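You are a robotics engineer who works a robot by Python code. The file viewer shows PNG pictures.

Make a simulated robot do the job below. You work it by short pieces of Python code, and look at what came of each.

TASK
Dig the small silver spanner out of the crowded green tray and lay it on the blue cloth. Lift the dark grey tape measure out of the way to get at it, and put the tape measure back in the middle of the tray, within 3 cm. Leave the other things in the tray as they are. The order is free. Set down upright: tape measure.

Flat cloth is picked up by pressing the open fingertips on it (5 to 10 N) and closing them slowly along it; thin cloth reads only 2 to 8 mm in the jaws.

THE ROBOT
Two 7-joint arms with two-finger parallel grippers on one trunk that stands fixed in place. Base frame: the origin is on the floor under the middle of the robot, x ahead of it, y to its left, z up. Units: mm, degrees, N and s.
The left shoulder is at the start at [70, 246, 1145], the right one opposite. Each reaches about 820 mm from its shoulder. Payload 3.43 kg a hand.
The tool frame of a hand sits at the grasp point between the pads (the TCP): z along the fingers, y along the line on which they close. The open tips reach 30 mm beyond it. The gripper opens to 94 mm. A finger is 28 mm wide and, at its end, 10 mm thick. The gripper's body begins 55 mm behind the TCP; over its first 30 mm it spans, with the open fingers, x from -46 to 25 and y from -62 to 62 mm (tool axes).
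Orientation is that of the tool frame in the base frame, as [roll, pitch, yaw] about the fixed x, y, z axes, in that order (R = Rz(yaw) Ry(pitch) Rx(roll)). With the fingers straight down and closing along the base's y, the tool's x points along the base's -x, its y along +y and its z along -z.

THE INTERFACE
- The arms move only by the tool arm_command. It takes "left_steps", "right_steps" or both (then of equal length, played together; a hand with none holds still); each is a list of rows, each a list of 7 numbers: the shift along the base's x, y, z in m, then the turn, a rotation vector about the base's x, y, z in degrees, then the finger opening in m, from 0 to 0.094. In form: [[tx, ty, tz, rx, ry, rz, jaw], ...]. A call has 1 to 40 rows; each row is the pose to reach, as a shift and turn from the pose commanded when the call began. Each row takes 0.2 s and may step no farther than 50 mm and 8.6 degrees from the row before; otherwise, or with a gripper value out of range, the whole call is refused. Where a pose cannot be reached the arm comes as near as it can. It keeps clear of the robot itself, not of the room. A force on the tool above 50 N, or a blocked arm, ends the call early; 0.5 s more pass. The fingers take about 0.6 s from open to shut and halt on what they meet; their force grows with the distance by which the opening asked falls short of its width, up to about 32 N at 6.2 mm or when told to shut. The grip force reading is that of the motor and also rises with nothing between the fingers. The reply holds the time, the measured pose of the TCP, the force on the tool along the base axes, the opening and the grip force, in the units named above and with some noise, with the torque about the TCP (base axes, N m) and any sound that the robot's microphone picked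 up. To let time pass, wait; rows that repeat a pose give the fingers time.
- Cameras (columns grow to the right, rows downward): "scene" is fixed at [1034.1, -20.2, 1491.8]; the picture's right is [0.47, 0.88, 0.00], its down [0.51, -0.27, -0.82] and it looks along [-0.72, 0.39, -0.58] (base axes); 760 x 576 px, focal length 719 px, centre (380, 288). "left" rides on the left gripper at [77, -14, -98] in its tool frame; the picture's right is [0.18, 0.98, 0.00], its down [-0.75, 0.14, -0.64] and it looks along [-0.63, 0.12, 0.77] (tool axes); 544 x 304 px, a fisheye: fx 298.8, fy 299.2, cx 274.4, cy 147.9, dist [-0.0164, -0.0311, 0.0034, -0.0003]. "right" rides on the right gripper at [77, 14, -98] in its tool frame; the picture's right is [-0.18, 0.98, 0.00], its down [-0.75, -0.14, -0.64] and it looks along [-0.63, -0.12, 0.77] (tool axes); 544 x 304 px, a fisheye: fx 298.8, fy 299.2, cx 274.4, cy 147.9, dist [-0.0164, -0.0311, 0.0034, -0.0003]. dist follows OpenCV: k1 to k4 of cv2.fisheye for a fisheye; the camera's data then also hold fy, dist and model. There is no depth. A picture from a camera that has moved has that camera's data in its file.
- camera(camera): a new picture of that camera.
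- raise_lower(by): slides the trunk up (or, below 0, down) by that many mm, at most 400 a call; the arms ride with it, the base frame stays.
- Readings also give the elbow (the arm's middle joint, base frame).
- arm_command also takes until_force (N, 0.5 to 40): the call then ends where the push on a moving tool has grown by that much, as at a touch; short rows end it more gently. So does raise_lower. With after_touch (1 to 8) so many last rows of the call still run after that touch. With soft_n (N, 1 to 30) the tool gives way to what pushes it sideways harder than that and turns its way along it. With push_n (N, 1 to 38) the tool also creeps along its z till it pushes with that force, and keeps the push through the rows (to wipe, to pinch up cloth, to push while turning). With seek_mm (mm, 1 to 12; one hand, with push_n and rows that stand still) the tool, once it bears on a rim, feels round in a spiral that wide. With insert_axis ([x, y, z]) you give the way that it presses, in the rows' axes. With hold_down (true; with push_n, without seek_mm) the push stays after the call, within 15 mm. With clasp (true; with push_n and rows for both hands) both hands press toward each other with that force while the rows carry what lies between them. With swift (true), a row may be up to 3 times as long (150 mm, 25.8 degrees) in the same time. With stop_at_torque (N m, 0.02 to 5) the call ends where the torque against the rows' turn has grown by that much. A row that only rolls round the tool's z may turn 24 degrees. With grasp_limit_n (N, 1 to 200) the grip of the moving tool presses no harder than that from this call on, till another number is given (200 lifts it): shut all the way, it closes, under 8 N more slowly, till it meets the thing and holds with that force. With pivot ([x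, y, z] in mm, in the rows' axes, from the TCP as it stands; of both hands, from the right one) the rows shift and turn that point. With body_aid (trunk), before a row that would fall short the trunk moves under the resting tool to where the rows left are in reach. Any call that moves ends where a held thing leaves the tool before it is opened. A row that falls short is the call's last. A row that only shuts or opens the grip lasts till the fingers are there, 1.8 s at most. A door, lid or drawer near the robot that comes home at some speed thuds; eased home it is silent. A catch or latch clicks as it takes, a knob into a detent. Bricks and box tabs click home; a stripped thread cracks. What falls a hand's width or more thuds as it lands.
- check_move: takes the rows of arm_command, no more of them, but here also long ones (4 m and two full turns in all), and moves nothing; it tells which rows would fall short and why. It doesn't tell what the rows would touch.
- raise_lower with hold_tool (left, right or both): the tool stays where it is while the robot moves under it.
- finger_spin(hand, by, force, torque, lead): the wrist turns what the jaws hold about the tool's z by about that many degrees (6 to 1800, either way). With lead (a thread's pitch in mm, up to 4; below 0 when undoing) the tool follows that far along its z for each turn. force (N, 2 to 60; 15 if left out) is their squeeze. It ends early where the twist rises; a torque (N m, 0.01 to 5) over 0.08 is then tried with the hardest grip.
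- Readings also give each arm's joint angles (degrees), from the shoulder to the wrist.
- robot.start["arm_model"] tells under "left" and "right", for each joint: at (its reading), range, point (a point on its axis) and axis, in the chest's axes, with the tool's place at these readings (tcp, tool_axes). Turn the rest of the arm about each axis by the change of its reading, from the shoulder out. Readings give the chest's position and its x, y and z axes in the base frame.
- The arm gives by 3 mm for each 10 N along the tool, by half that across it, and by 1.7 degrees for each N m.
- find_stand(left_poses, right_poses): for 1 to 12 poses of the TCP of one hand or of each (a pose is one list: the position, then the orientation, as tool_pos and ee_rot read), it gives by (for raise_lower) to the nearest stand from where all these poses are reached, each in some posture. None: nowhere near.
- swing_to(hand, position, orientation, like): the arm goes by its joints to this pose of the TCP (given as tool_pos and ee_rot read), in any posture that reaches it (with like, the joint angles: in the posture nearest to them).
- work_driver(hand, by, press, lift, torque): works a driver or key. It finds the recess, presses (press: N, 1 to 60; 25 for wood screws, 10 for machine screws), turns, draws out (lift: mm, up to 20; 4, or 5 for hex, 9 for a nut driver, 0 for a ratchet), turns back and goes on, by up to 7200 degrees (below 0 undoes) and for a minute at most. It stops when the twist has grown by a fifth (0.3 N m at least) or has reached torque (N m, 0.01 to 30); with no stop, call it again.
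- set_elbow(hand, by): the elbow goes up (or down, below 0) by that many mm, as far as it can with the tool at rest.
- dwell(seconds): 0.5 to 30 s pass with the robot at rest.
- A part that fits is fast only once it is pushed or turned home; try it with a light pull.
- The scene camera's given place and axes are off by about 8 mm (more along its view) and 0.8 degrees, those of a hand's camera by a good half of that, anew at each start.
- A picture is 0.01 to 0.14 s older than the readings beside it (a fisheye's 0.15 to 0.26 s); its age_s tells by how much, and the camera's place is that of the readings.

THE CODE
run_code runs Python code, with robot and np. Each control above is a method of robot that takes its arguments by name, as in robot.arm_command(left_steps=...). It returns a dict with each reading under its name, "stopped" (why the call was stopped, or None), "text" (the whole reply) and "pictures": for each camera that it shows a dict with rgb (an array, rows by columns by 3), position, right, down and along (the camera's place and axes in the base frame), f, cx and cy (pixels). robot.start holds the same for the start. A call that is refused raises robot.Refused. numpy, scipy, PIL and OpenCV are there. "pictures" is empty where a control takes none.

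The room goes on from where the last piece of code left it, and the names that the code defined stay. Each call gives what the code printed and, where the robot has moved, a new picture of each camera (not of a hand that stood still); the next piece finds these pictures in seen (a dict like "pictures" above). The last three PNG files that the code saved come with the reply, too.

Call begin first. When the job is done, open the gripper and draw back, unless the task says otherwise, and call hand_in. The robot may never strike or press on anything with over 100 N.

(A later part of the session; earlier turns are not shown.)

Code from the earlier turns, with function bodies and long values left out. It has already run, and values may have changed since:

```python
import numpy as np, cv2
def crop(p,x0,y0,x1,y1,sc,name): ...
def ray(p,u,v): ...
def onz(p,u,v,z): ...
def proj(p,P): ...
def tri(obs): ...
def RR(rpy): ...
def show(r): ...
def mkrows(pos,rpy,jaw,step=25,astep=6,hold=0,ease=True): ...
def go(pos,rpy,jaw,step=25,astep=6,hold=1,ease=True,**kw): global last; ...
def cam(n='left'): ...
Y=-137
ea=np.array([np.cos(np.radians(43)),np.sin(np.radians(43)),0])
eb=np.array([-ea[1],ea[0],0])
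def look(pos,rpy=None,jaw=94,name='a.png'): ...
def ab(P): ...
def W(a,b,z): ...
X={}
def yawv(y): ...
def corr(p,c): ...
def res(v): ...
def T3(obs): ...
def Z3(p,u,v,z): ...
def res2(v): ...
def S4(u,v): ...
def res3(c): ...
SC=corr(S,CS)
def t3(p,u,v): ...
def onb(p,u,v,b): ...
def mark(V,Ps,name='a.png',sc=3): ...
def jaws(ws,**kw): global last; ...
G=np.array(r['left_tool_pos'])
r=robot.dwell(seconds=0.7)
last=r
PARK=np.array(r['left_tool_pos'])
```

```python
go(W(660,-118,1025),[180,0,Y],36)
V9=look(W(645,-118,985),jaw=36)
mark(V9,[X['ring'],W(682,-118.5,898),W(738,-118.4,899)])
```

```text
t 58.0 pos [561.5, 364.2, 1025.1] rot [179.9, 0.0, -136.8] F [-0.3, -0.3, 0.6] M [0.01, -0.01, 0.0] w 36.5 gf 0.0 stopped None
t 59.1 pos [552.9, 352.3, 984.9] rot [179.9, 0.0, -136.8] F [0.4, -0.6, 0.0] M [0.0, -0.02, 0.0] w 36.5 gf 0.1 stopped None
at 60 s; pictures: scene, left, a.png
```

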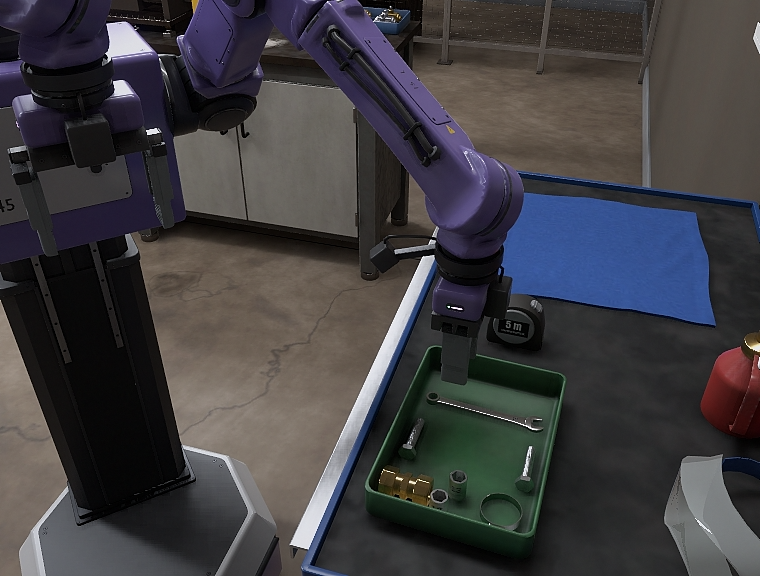

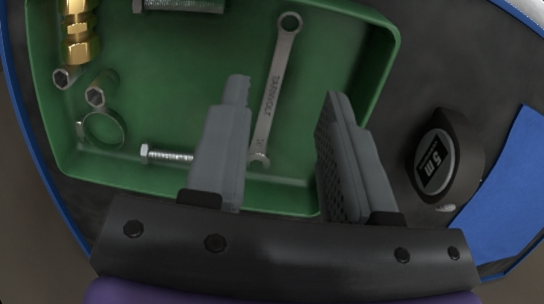

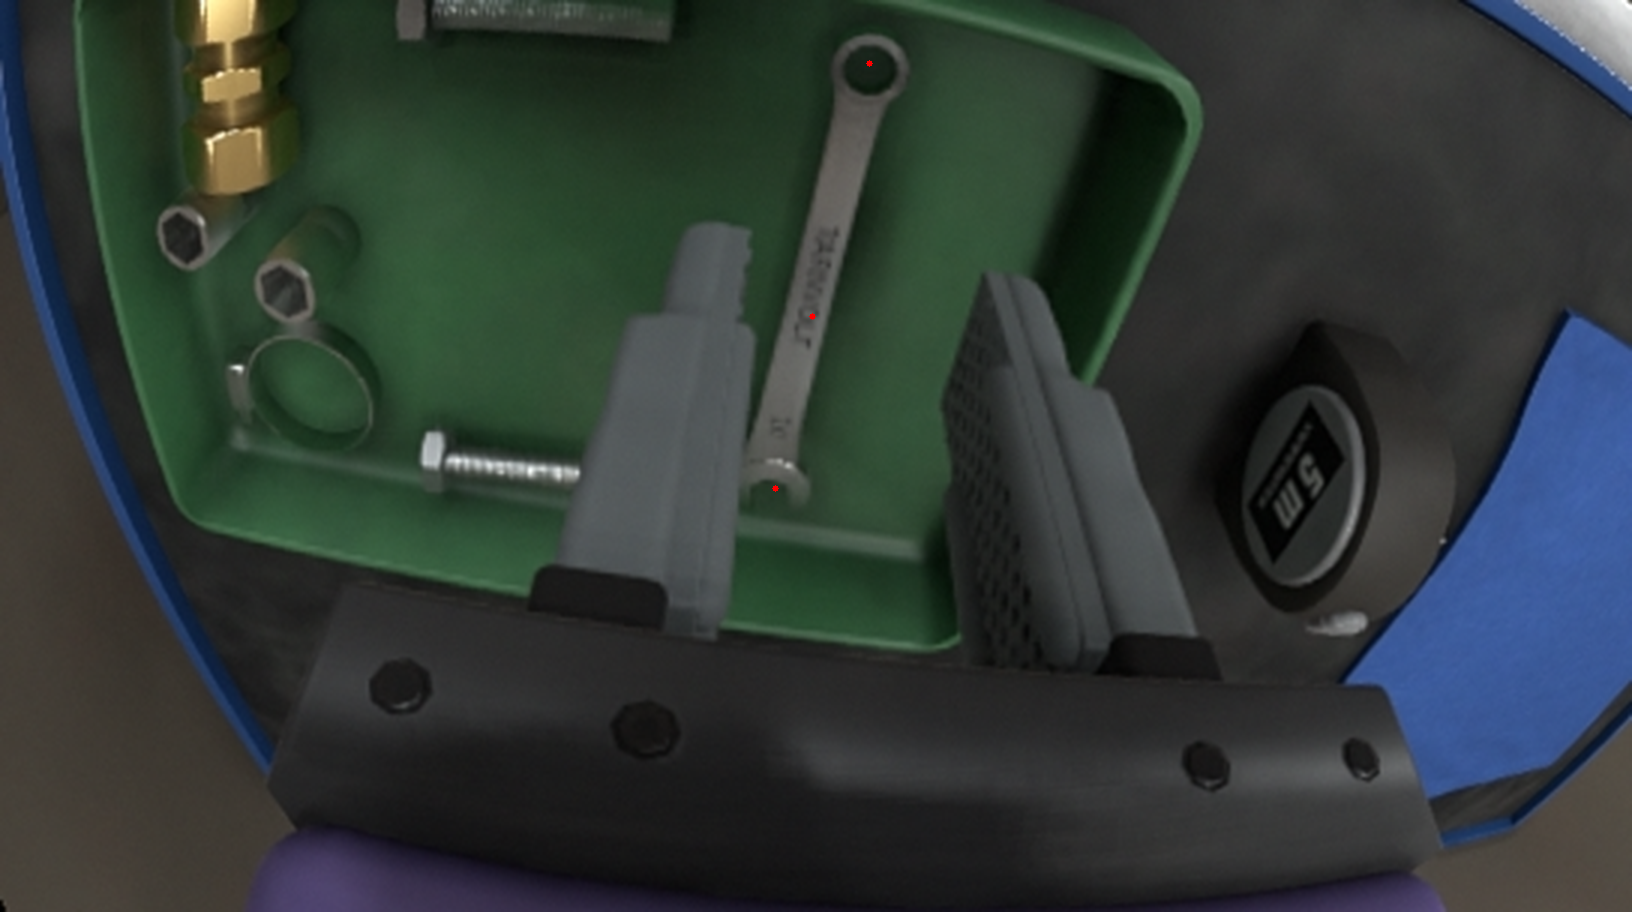

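```python
go(W(681,-118.7,975),[180,0,Y],32)
go(W(681,-118.7,938),[180,0,Y],32,step=12,hold=3)
r=go(W(681,-118.7,912),[180,0,Y],32,step=1.2,ease=False,until_force=2.5)
r=robot.dwell(seconds=0.7);last=r;show(r);print(ab(r['left_tool_pos']))
crop(cam(),0,0,544,304,3,'a.png');crop(cam('scene'),350,280,590,570,3,'b.png')
```

```text
t 60.8 pos [577.9, 378.3, 971.4] rot [-179.8, 0.2, -137.3] F [0.9, -0.4, 0.2] M [-0.02, 0.0, 0.0] w 32.5 gf 0.0 stopped None
t 62.4 pos [582.2, 376.7, 939.7] rot [179.7, 0.3, -137.2] F [0.5, 0.7, 1.0] M [-0.01, -0.02, -0.02] w 32.5 gf 0.1 stopped None
t 66.5 pos [578.3, 378.2, 923.7] rot [-180.0, -0.1, -137.3] F [0.4, 0.8, 0.8] M [-0.02, 0.0, -0.01] w 32.5 gf 0.1 stopped stopped in row 18 (left hand): the force on the tool changed by as much as was asked; the commanded pose now lies on the row's line, as far along as the tool got
t 67.2 pos [578.3, 378.2, 923.8] rot [179.9, -0.2, -137.3] F [-0.1, -0.2, 0.5] M [0.0, -0.01, -0.05] w 32.5 gf 0.0 stopped None
[ 680.9 -117.8  923.8]
at 67 s; pictures: scene, left, a.png, b.png
```

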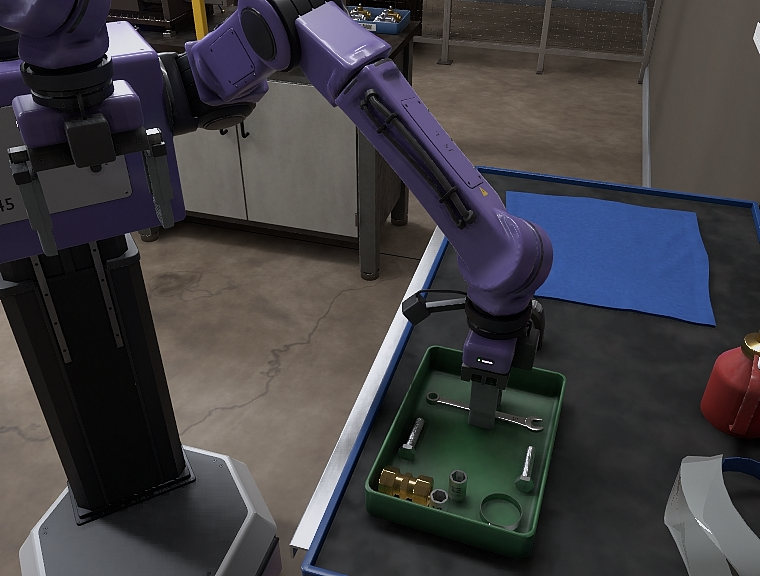

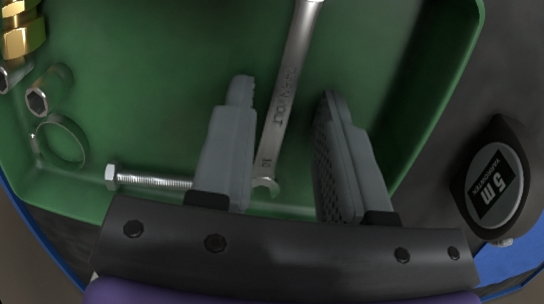

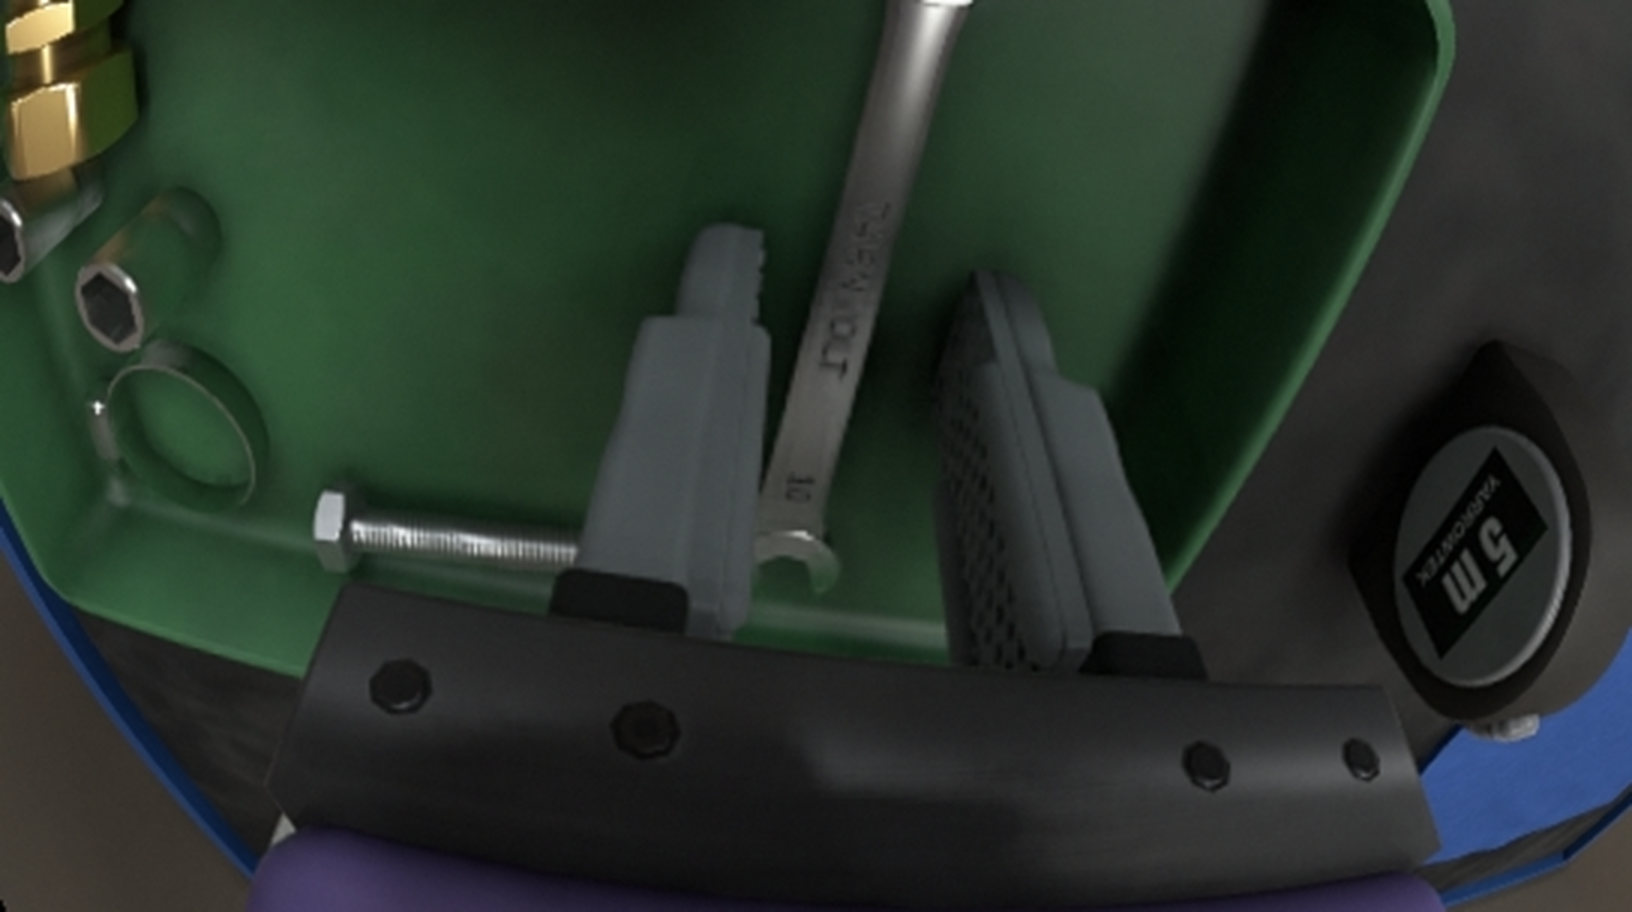

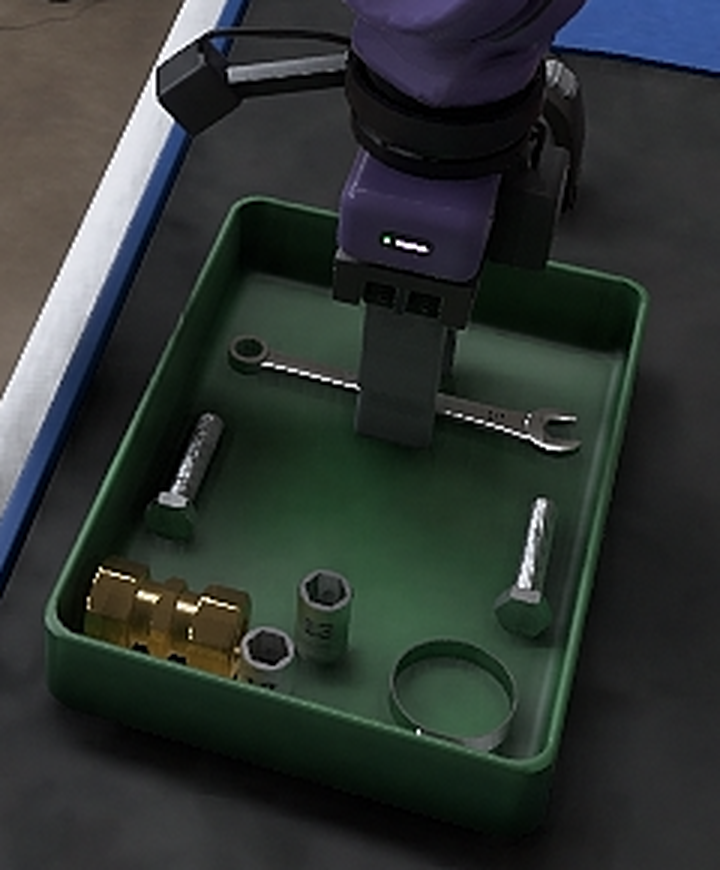

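```python
jaws([28,24,20,16,13,10,6,2,0,0,0],grasp_limit_n=20)
r=robot.dwell(seconds=0.7);last=r;show(r);G2=np.array(r['left_tool_pos']);print(ab(G2))
go(G2+[0,0,18],None,0,step=5,hold=3)
crop(cam(),0,0,544,304,3,'a.png');crop(cam('scene'),350,280,590,570,3,'b.png')
```

```text
t 69.8 pos [577.9, 378.6, 923.9] rot [-180.0, -0.2, -136.8] F [-0.4, -0.4, 0.4] M [-0.01, -0.02, 0.0] w 10.2 gf 18.2 stopped None
t 70.5 pos [578.0, 378.6, 923.9] rot [-180.0, -0.2, -136.8] F [-0.2, 0.4, 0.2] M [-0.05, 0.0, 0.01] w 10.2 gf 18.1 stopped None
[ 680.9 -117.3  923.9]
t 72.3 pos [579.7, 379.0, 943.3] rot [-180.0, -0.2, -136.8] F [0.1, -0.8, 0.1] M [-0.01, -0.02, 0.0] w 10.2 gf 18.0 stopped None
at 72 s; pictures: scene, left, a.png, b.png
```

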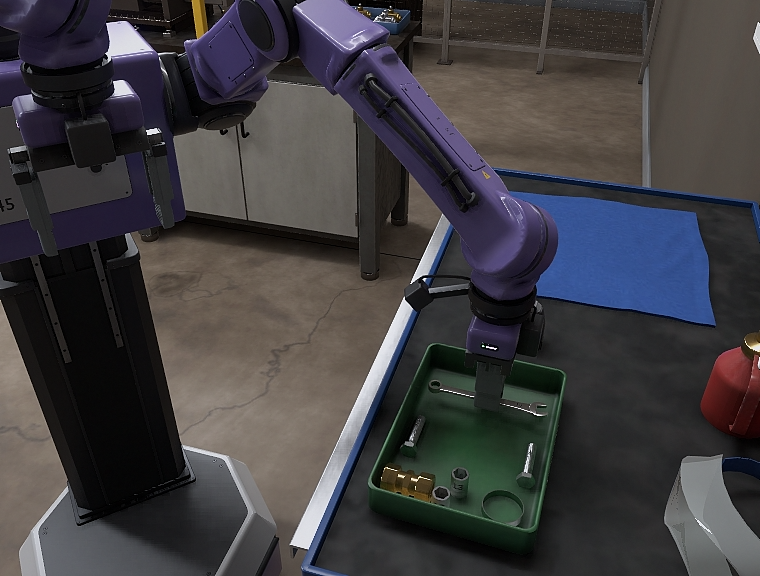

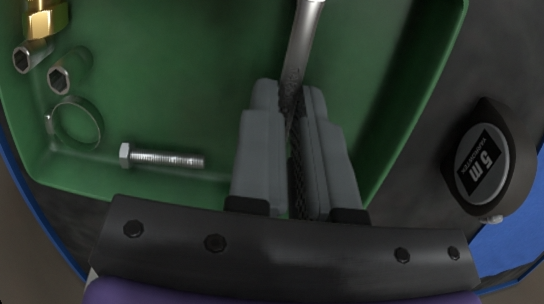

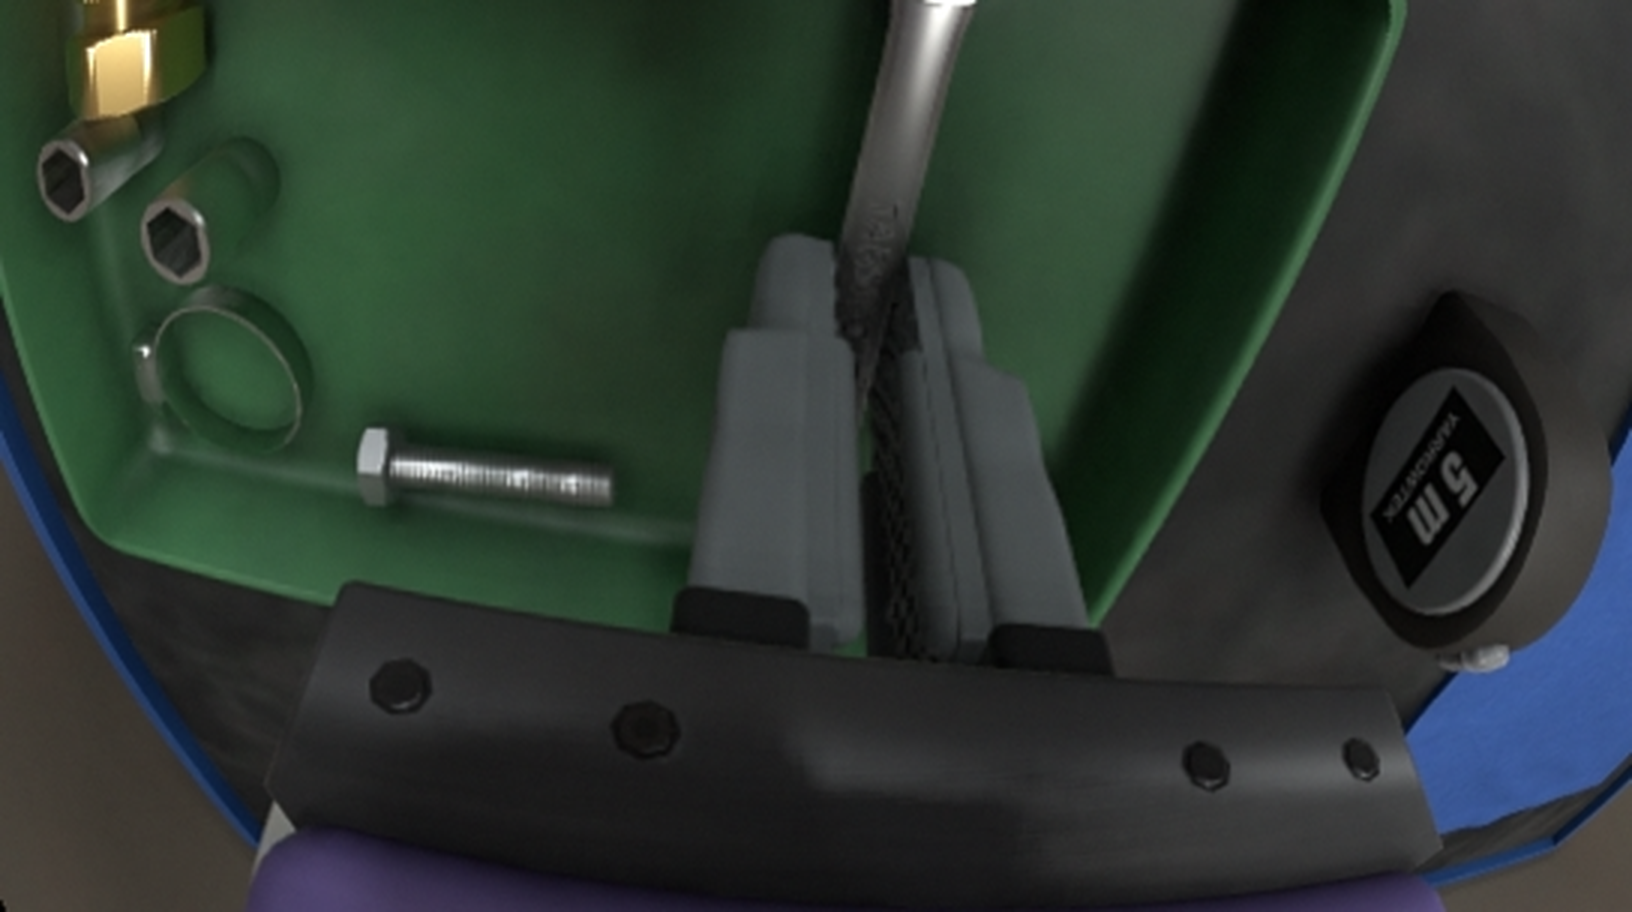

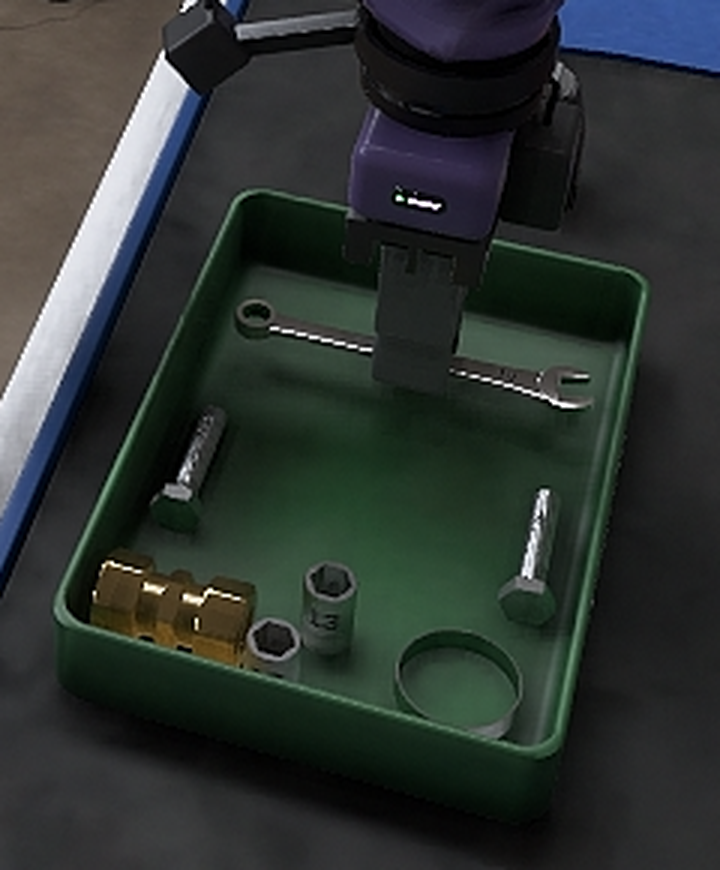

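```python
cl=[onz(SC,u,v,892) for u,v in ((481,291),(507,192),(696,212),(715,325))]
print([ab(c) for c in cl]);CL=np.mean(cl,0);print(ab(CL))
go(G2+[0,0,105],None,0,step=18)
tgt=np.array([CL[0],CL[1],1030])-ea*10-eb*10
print(robot.check_move(left_steps=mkrows(tgt,[180,0,Y],0))['text'])
go(tgt,[180,0,Y],0,step=22)
print(last['left_joint angles'])
```

```text
[array([623. , 120.2, 892. ]), array([597.7, 439. , 892. ]), array([919.6, 483.6, 892. ]), array([942.3, 154.7, 892. ])]
[770.7 299.4 892. ]
t 74.3 pos [577.3, 378.2, 1027.6] rot [-180.0, -0.2, -136.8] F [0.0, -0.1, -0.4] M [0.01, -0.01, 0.01] w 10.2 gf 17.2 stopped None
every row is in reach
t 80.4 pos [358.4, 729.9, 1029.8] rot [179.9, 0.2, -137.3] F [-0.3, 0.8, -0.2] M [0.01, -0.03, -0.02] w 10.2 gf 17.9 stopped None
[149.5, 41.2, -47.0, 61.4, 22.4, -81.5, 7.2]
at 80 s; pictures: scene, left
```

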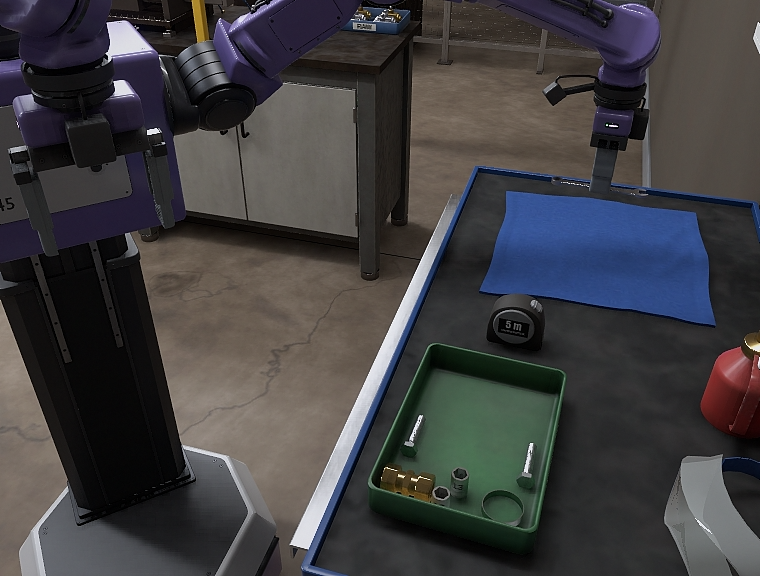

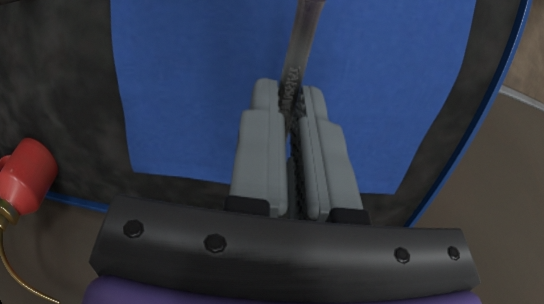

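```python
go([tgt[0],tgt[1],940],[180,0,Y],0,step=18,hold=3)
r=go([tgt[0],tgt[1],914],[180,0,Y],0,step=1.2,ease=False,until_force=2.5)
r=robot.dwell(seconds=0.7);last=r;show(r);print(ab(r['left_tool_pos']))
crop(cam(),0,0,544,304,3,'a.png');crop(cam('scene'),470,150,730,340,4,'b.png')
```

```text
t 82.6 pos [359.1, 729.7, 940.1] rot [180.0, 0.1, -136.8] F [-0.4, -0.1, 0.2] M [0.01, 0.01, -0.02] w 10.2 gf 17.6 stopped None
t 86.5 pos [359.6, 732.3, 924.9] rot [-179.9, -0.3, -136.8] F [0.6, 0.0, 1.9] M [0.0, 0.0, -0.01] w 10.2 gf 18.0 stopped stopped in row 17 (left hand): the force on the tool changed by as much as was asked; the commanded pose now lies on the row's line, as far along as the tool got
t 87.2 pos [359.6, 732.3, 924.9] rot [-179.9, -0.3, -136.8] F [0.1, 1.0, 1.6] M [0.0, 0.03, 0.01] w 10.2 gf 18.0 stopped None
[762.4 290.3 924.9]
at 87 s; pictures: scene, left, a.png, b.png
```

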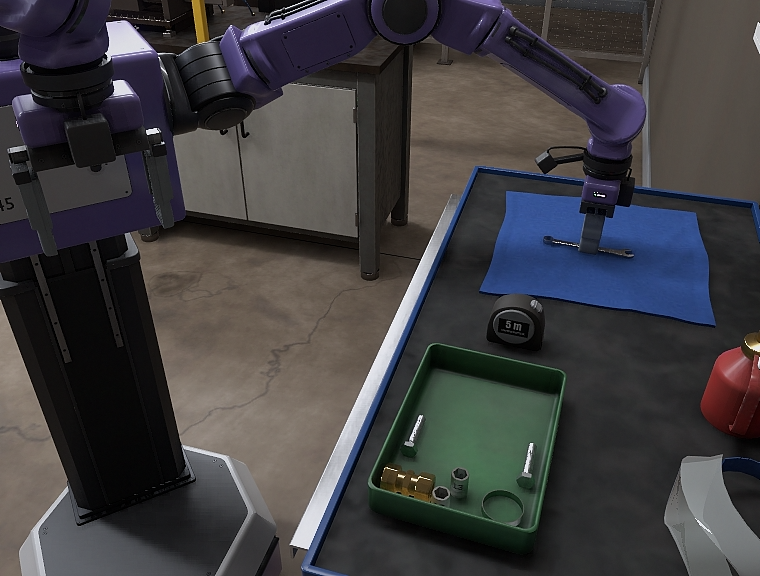

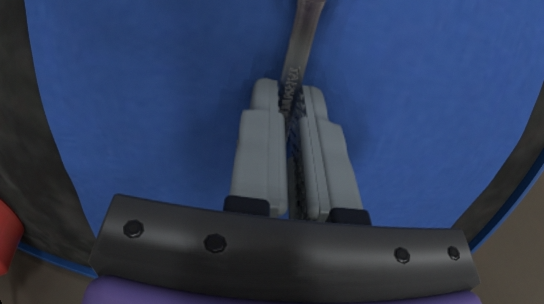

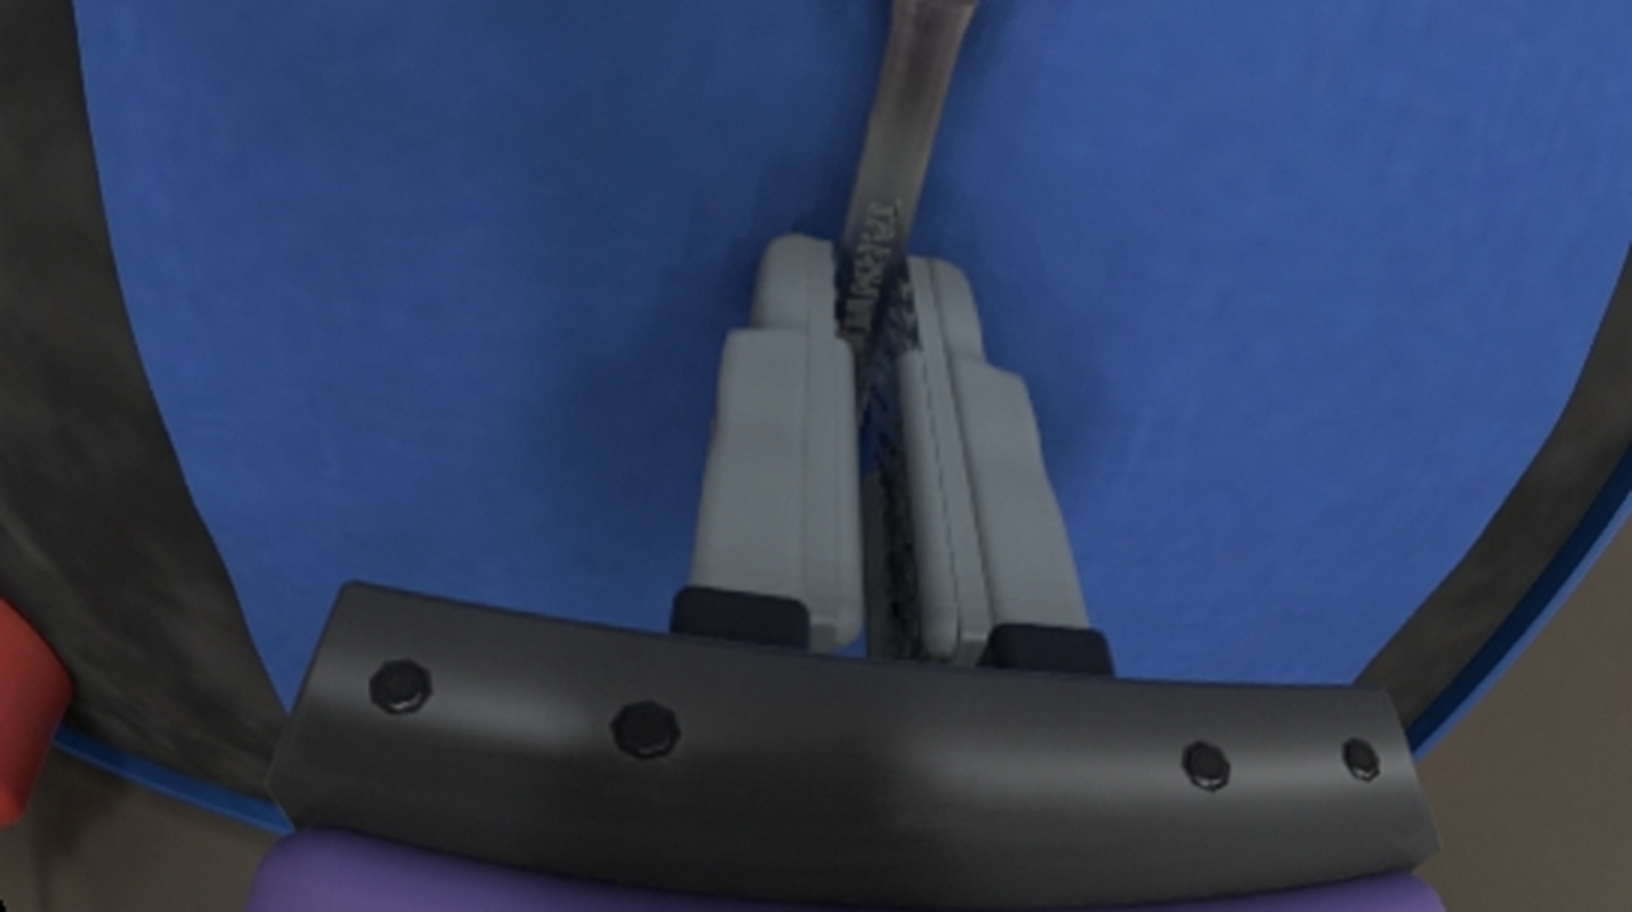

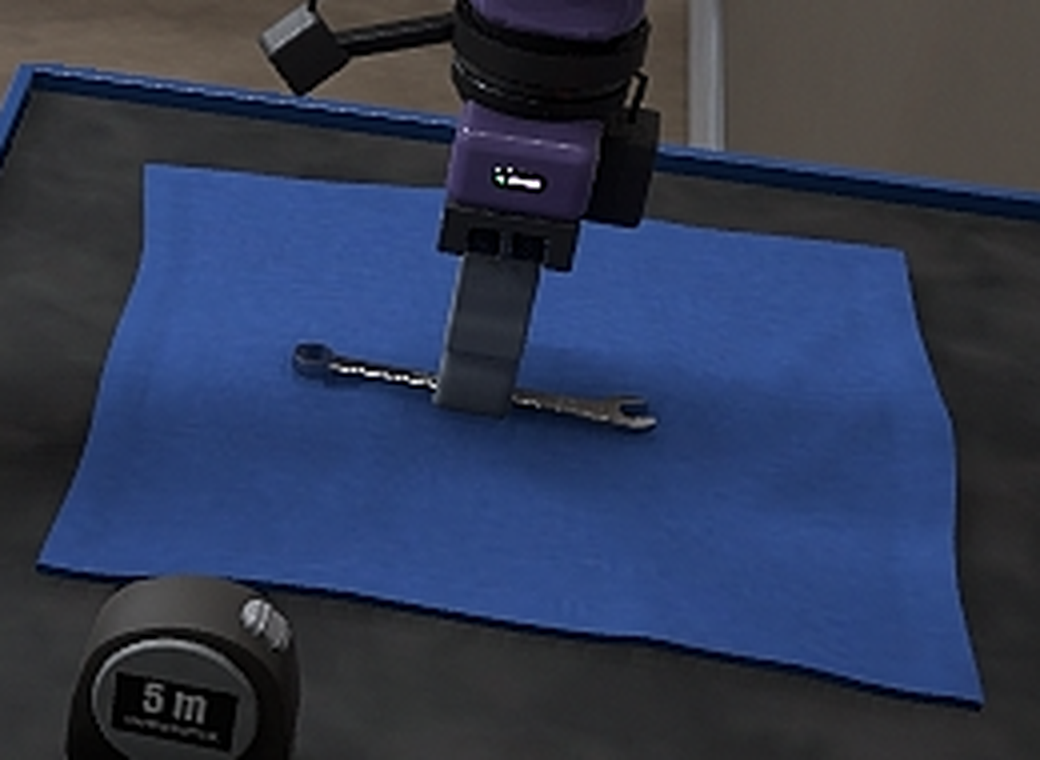

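```python
rows=[[0,0,.0006,0,0,0,0],[0,0,.0012,0,0,0,0],[0,0,.0012,0,0,0,0]]+[[0,0,.0012,0,0,0,w/1000] for w in (8,12,16,20,25,25,25)]
r=robot.arm_command(left_steps=rows);last=r;show(r)
p=np.array(r['left_tool_pos'])
go(p+[0,0,40],None,25,step=10)
V10=look(p+[0,0,110]-ea*45,jaw=62)
crop(cam('scene'),470,150,730,340,4,'b.png')
```

```text
t 89.4 pos [359.4, 732.5, 926.4] rot [-179.8, -0.4, -136.8] F [0.4, -0.7, 0.6] M [0.0, 0.0, -0.02] w 25.1 gf 0.2 stopped None
t 91.0 pos [359.8, 734.3, 965.3] rot [-179.8, -0.3, -136.8] F [-0.1, 0.0, 0.1] M [-0.02, -0.01, -0.07] w 25.2 gf 0.1 stopped None
t 92.6 pos [327.2, 699.6, 1036.7] rot [-180.0, 0.2, -137.3] F [-0.7, -0.4, -0.5] M [0.04, -0.04, -0.03] w 62.1 gf 0.1 stopped None
at 93 s; pictures: scene, left, a.png, b.png
```

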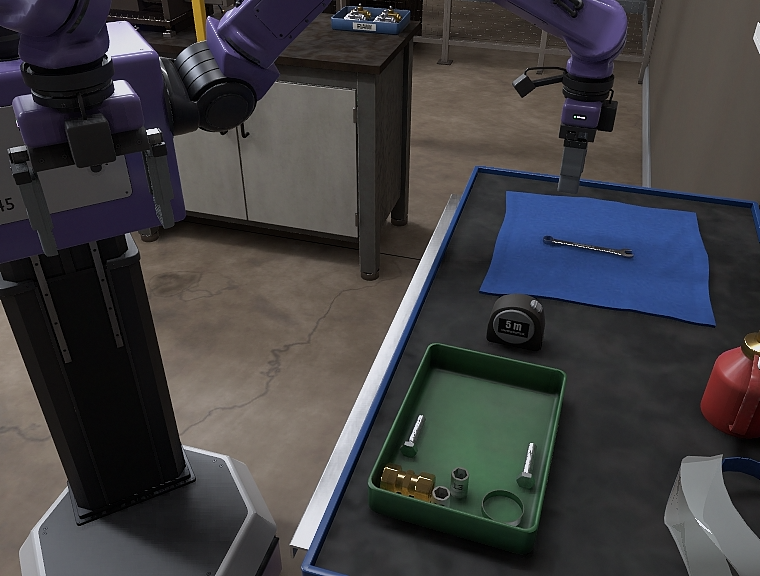

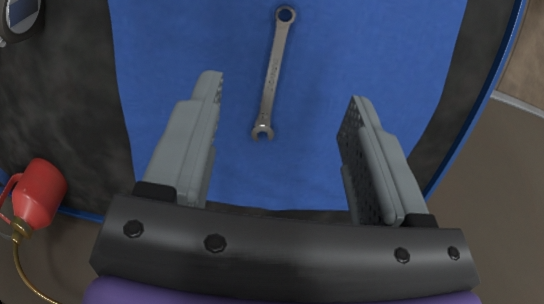

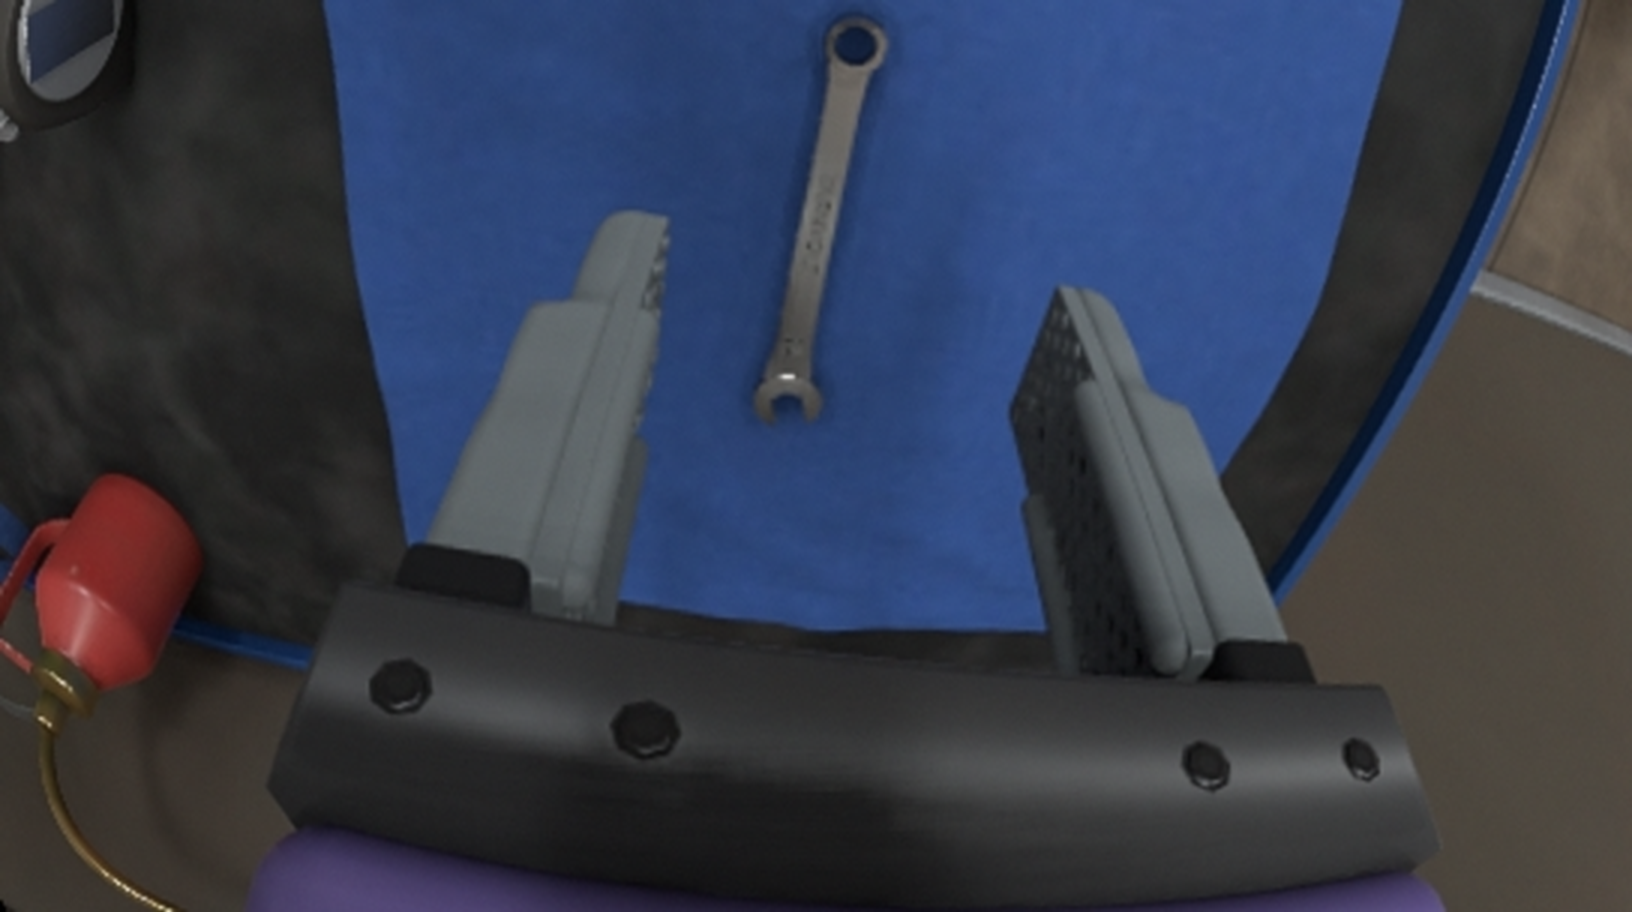

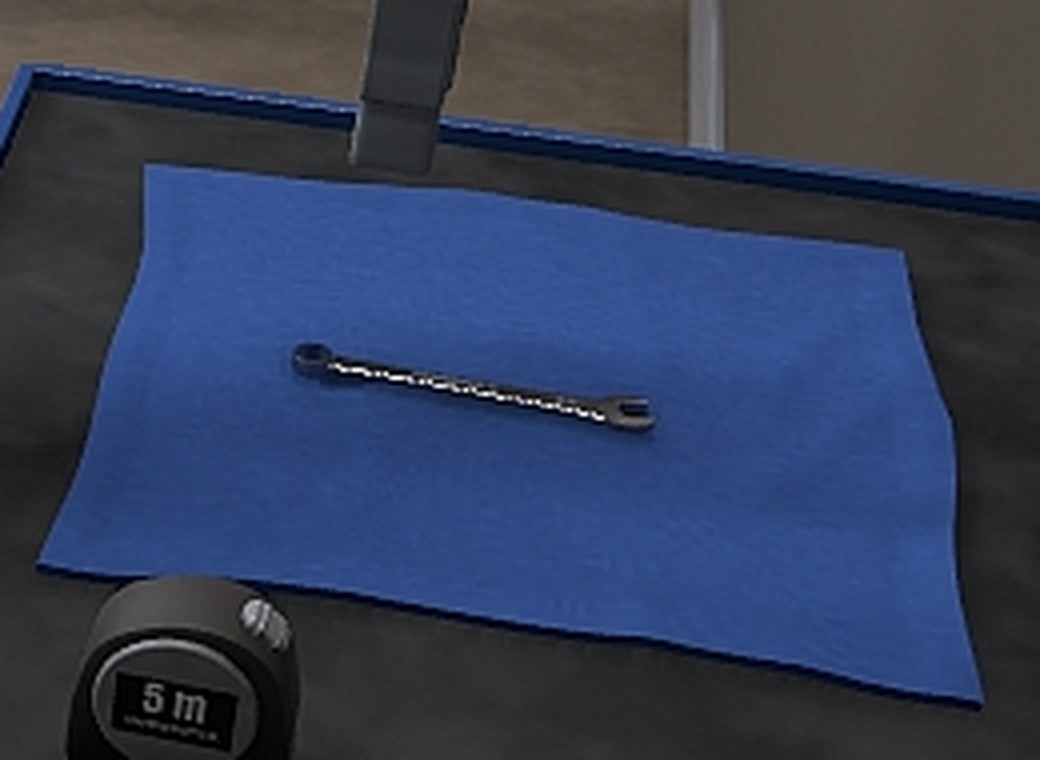

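```python
go([PARK[0],PARK[1],1035],[180,0,Y],62)
V11=look([PARK[0],PARK[1],998],jaw=62)
print(ab(PARK),ab(last['left_tool_pos']))
mark(V11,[PARK+W(703.9-681.4,0,961-942.8),PARK+W(0.6,-1,964-942.8)])
S2=cam('scene');crop(S2,350,320,590,570,4,'b.png')
```

```text
t 96.7 pos [482.7, 492.8, 1034.7] rot [179.8, 0.1, -136.8] F [-0.2, -0.3, 0.3] M [-0.01, 0.03, -0.01] w 62.1 gf 0.1 stopped None
t 97.9 pos [484.4, 495.1, 997.8] rot [-180.0, -0.3, -137.3] F [-0.4, -0.5, 0.4] M [-0.01, -0.02, 0.03] w 62.1 gf 0.1 stopped None
[691.4  31.4 934.5] [691.9  31.7 997.8]
at 98 s; pictures: scene, left, a.png, b.png
```

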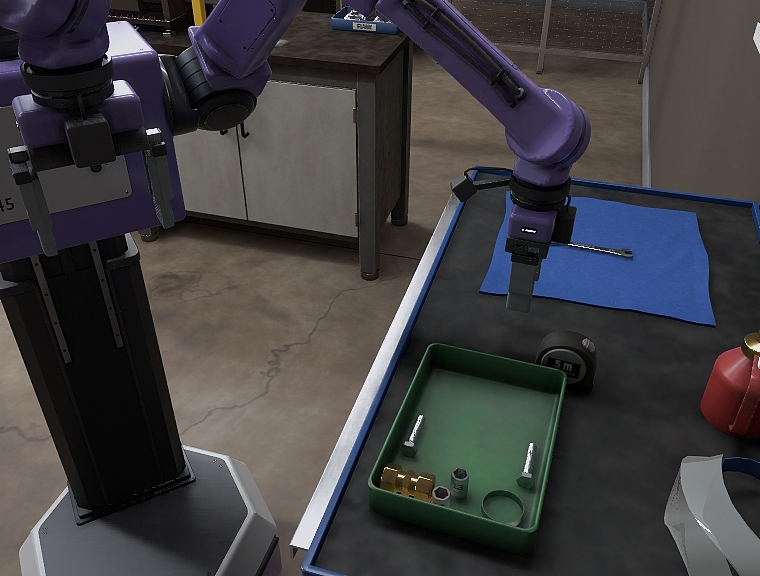

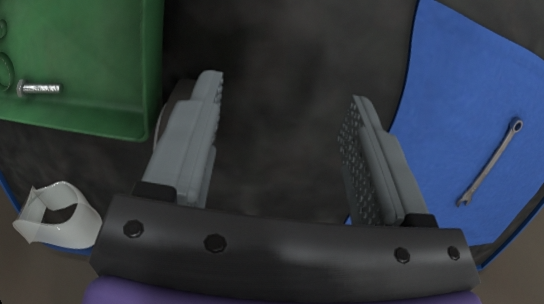

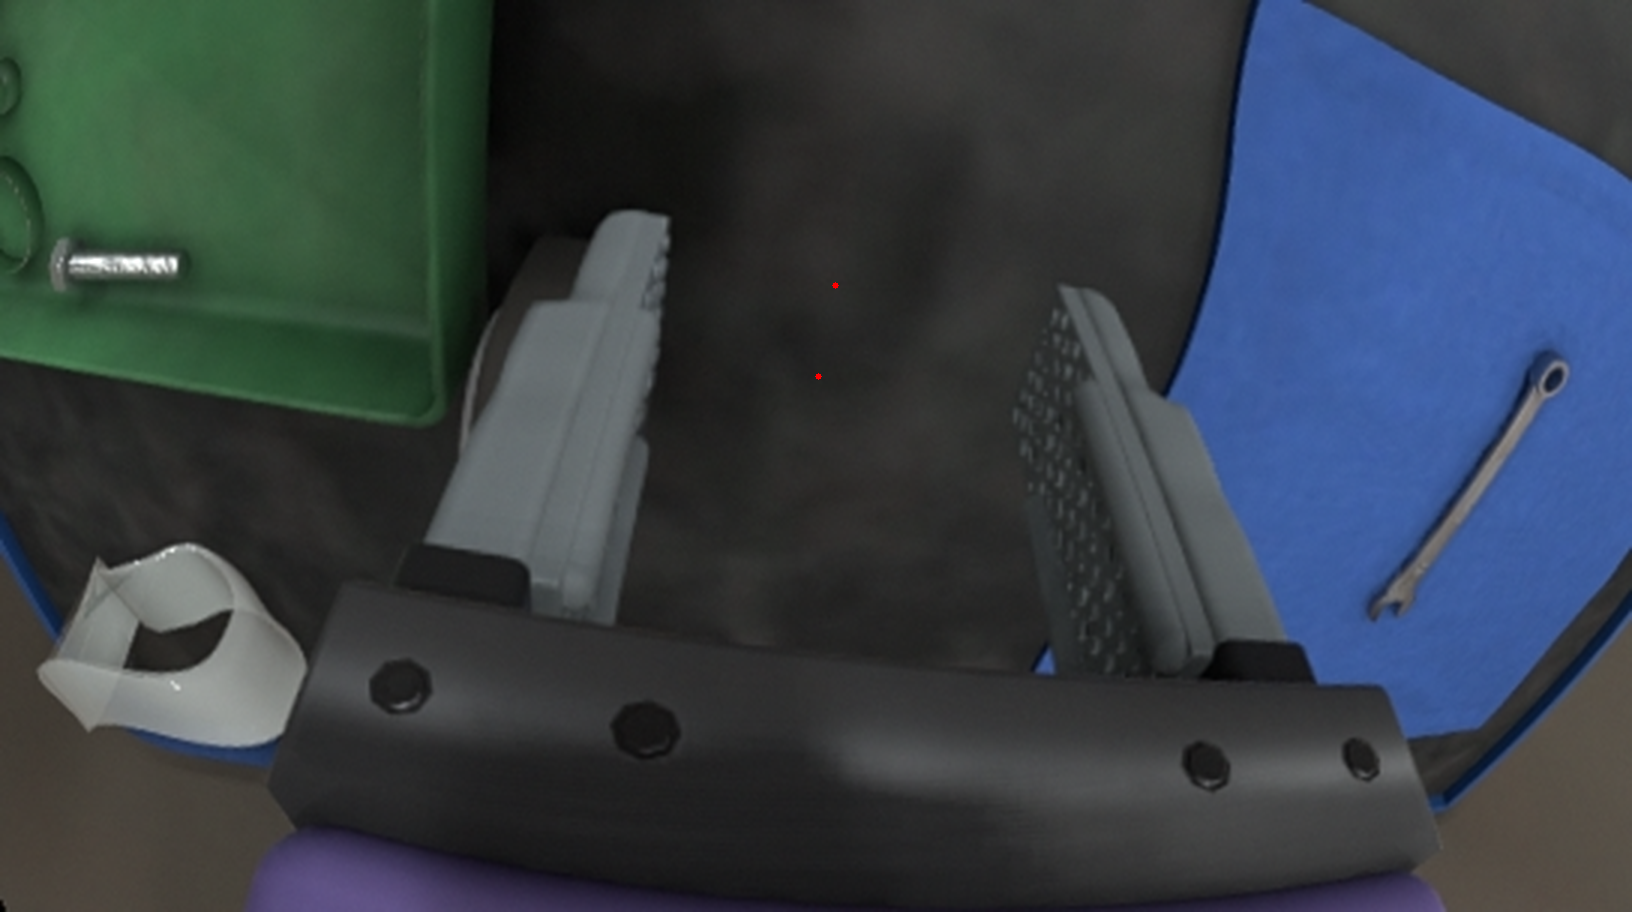

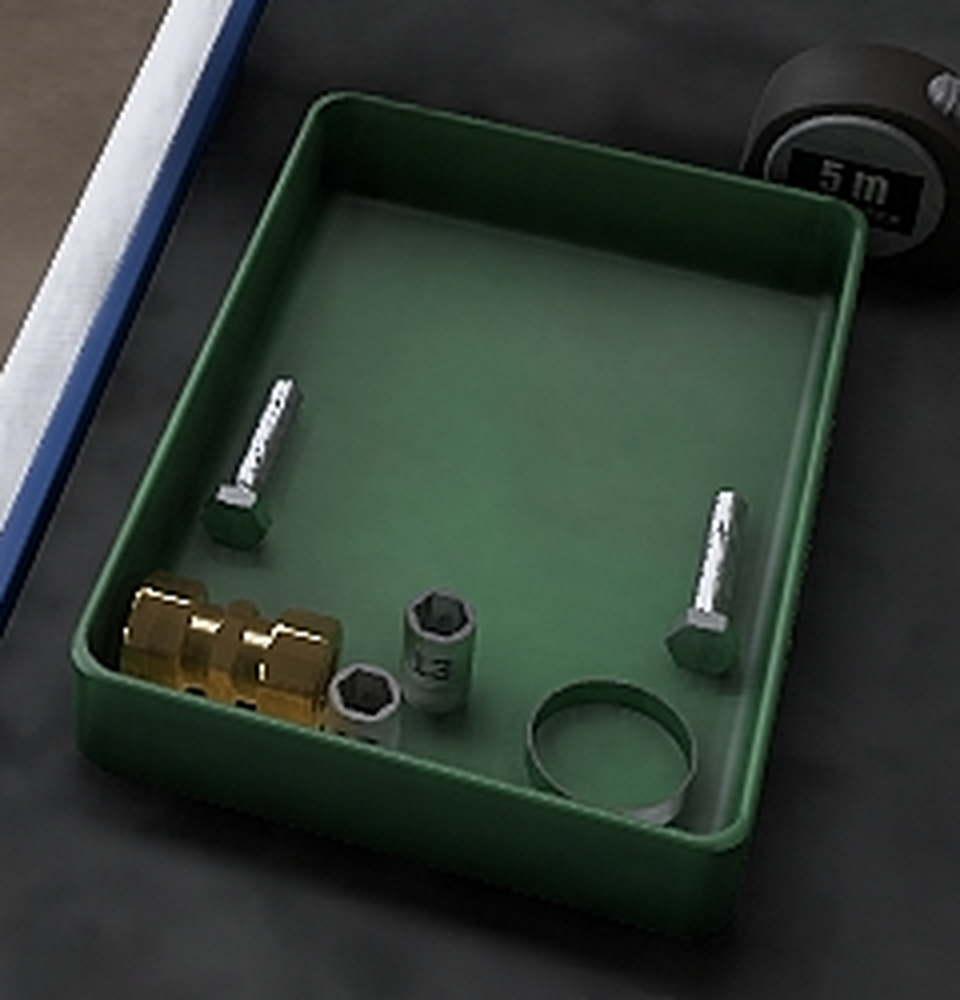

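```python
print(last['text'])
go([PARK[0],PARK[1],1030],[180,0,Y],80)
for z in (923,): print(onb(SC,*S4(857,185),-40),ab(onz(SC,*S4(857,185),z)))
V12=look(W(715,-15,1030),jaw=80,name='a.png')
V13=look(W(725,-55,1030),jaw=80,name='b.png')
S3=cam('scene');crop(S3,480,280,660,440,5,'c.png')
```

```text
t: 97.9
left_tool_pos: [484.4, 495.1, 997.8]
left_ee_rot: [-180.0, -0.3, -137.3]
left_force: [-0.4, -0.5, 0.4]
left_moment: [-0.01, -0.02, 0.03]
left_width: 62.1
left_gripper_force: 0.1
left_joint angles: [144.1, 12.2, -30.8, 89.4, 28.4, -64.2, 21.9]
left_elbow: [254.2, 321.9, 1359.0]
right_tool_pos: [423.2, 34.1, 1182.5]
right_ee_rot: [180.0, 0.0, 179.8]
right_force: [-0.2, -0.4, -0.7]
right_moment: [0.0, 0.02, -0.02]
right_width: 93.9
right_gripper_force: 0.1
right_joint angles: [147.1, 5.6, 61.2, 84.4, 117.6, 100.9, -151.5]
right_elbow: [241.3, -249.2, 1383.0]
left joints allow a turn about the tool's z of: [250.0, -170.0]
trunk travel left (down, up): [-727.0, 113.0]
chest position: [-0.3, 0.2, 1146.4]
chest axes: [[1.0, 0.0, -0.0001], [0.0, 1.0, 0.0], [0.0001, 0.0, 1.0]]
t 99.5 pos [484.5, 494.9, 1029.9] rot [-179.6, 0.3, -136.7] F [-0.2, 0.3, 0.0] M [-0.04, 0.02, -0.03] w 79.7 gf 0.0 stopped None
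[758.7 -40.  922.3] [758.7 -40.9 923. ]
t 100.7 pos [533.5, 476.8, 1027.4] rot [179.8, -0.2, -137.2] F [0.0, -0.5, 0.0] M [0.0, -0.01, -0.01] w 79.7 gf 0.1 stopped None
t 102.4 pos [568.9, 452.8, 1031.7] rot [180.0, 0.0, -136.9] F [0.3, 0.7, 0.4] M [0.03, 0.01, 0.0] w 79.7 gf 0.0 stopped None
at 103 s; pictures: scene, left, a.png, b.png, c.png
```

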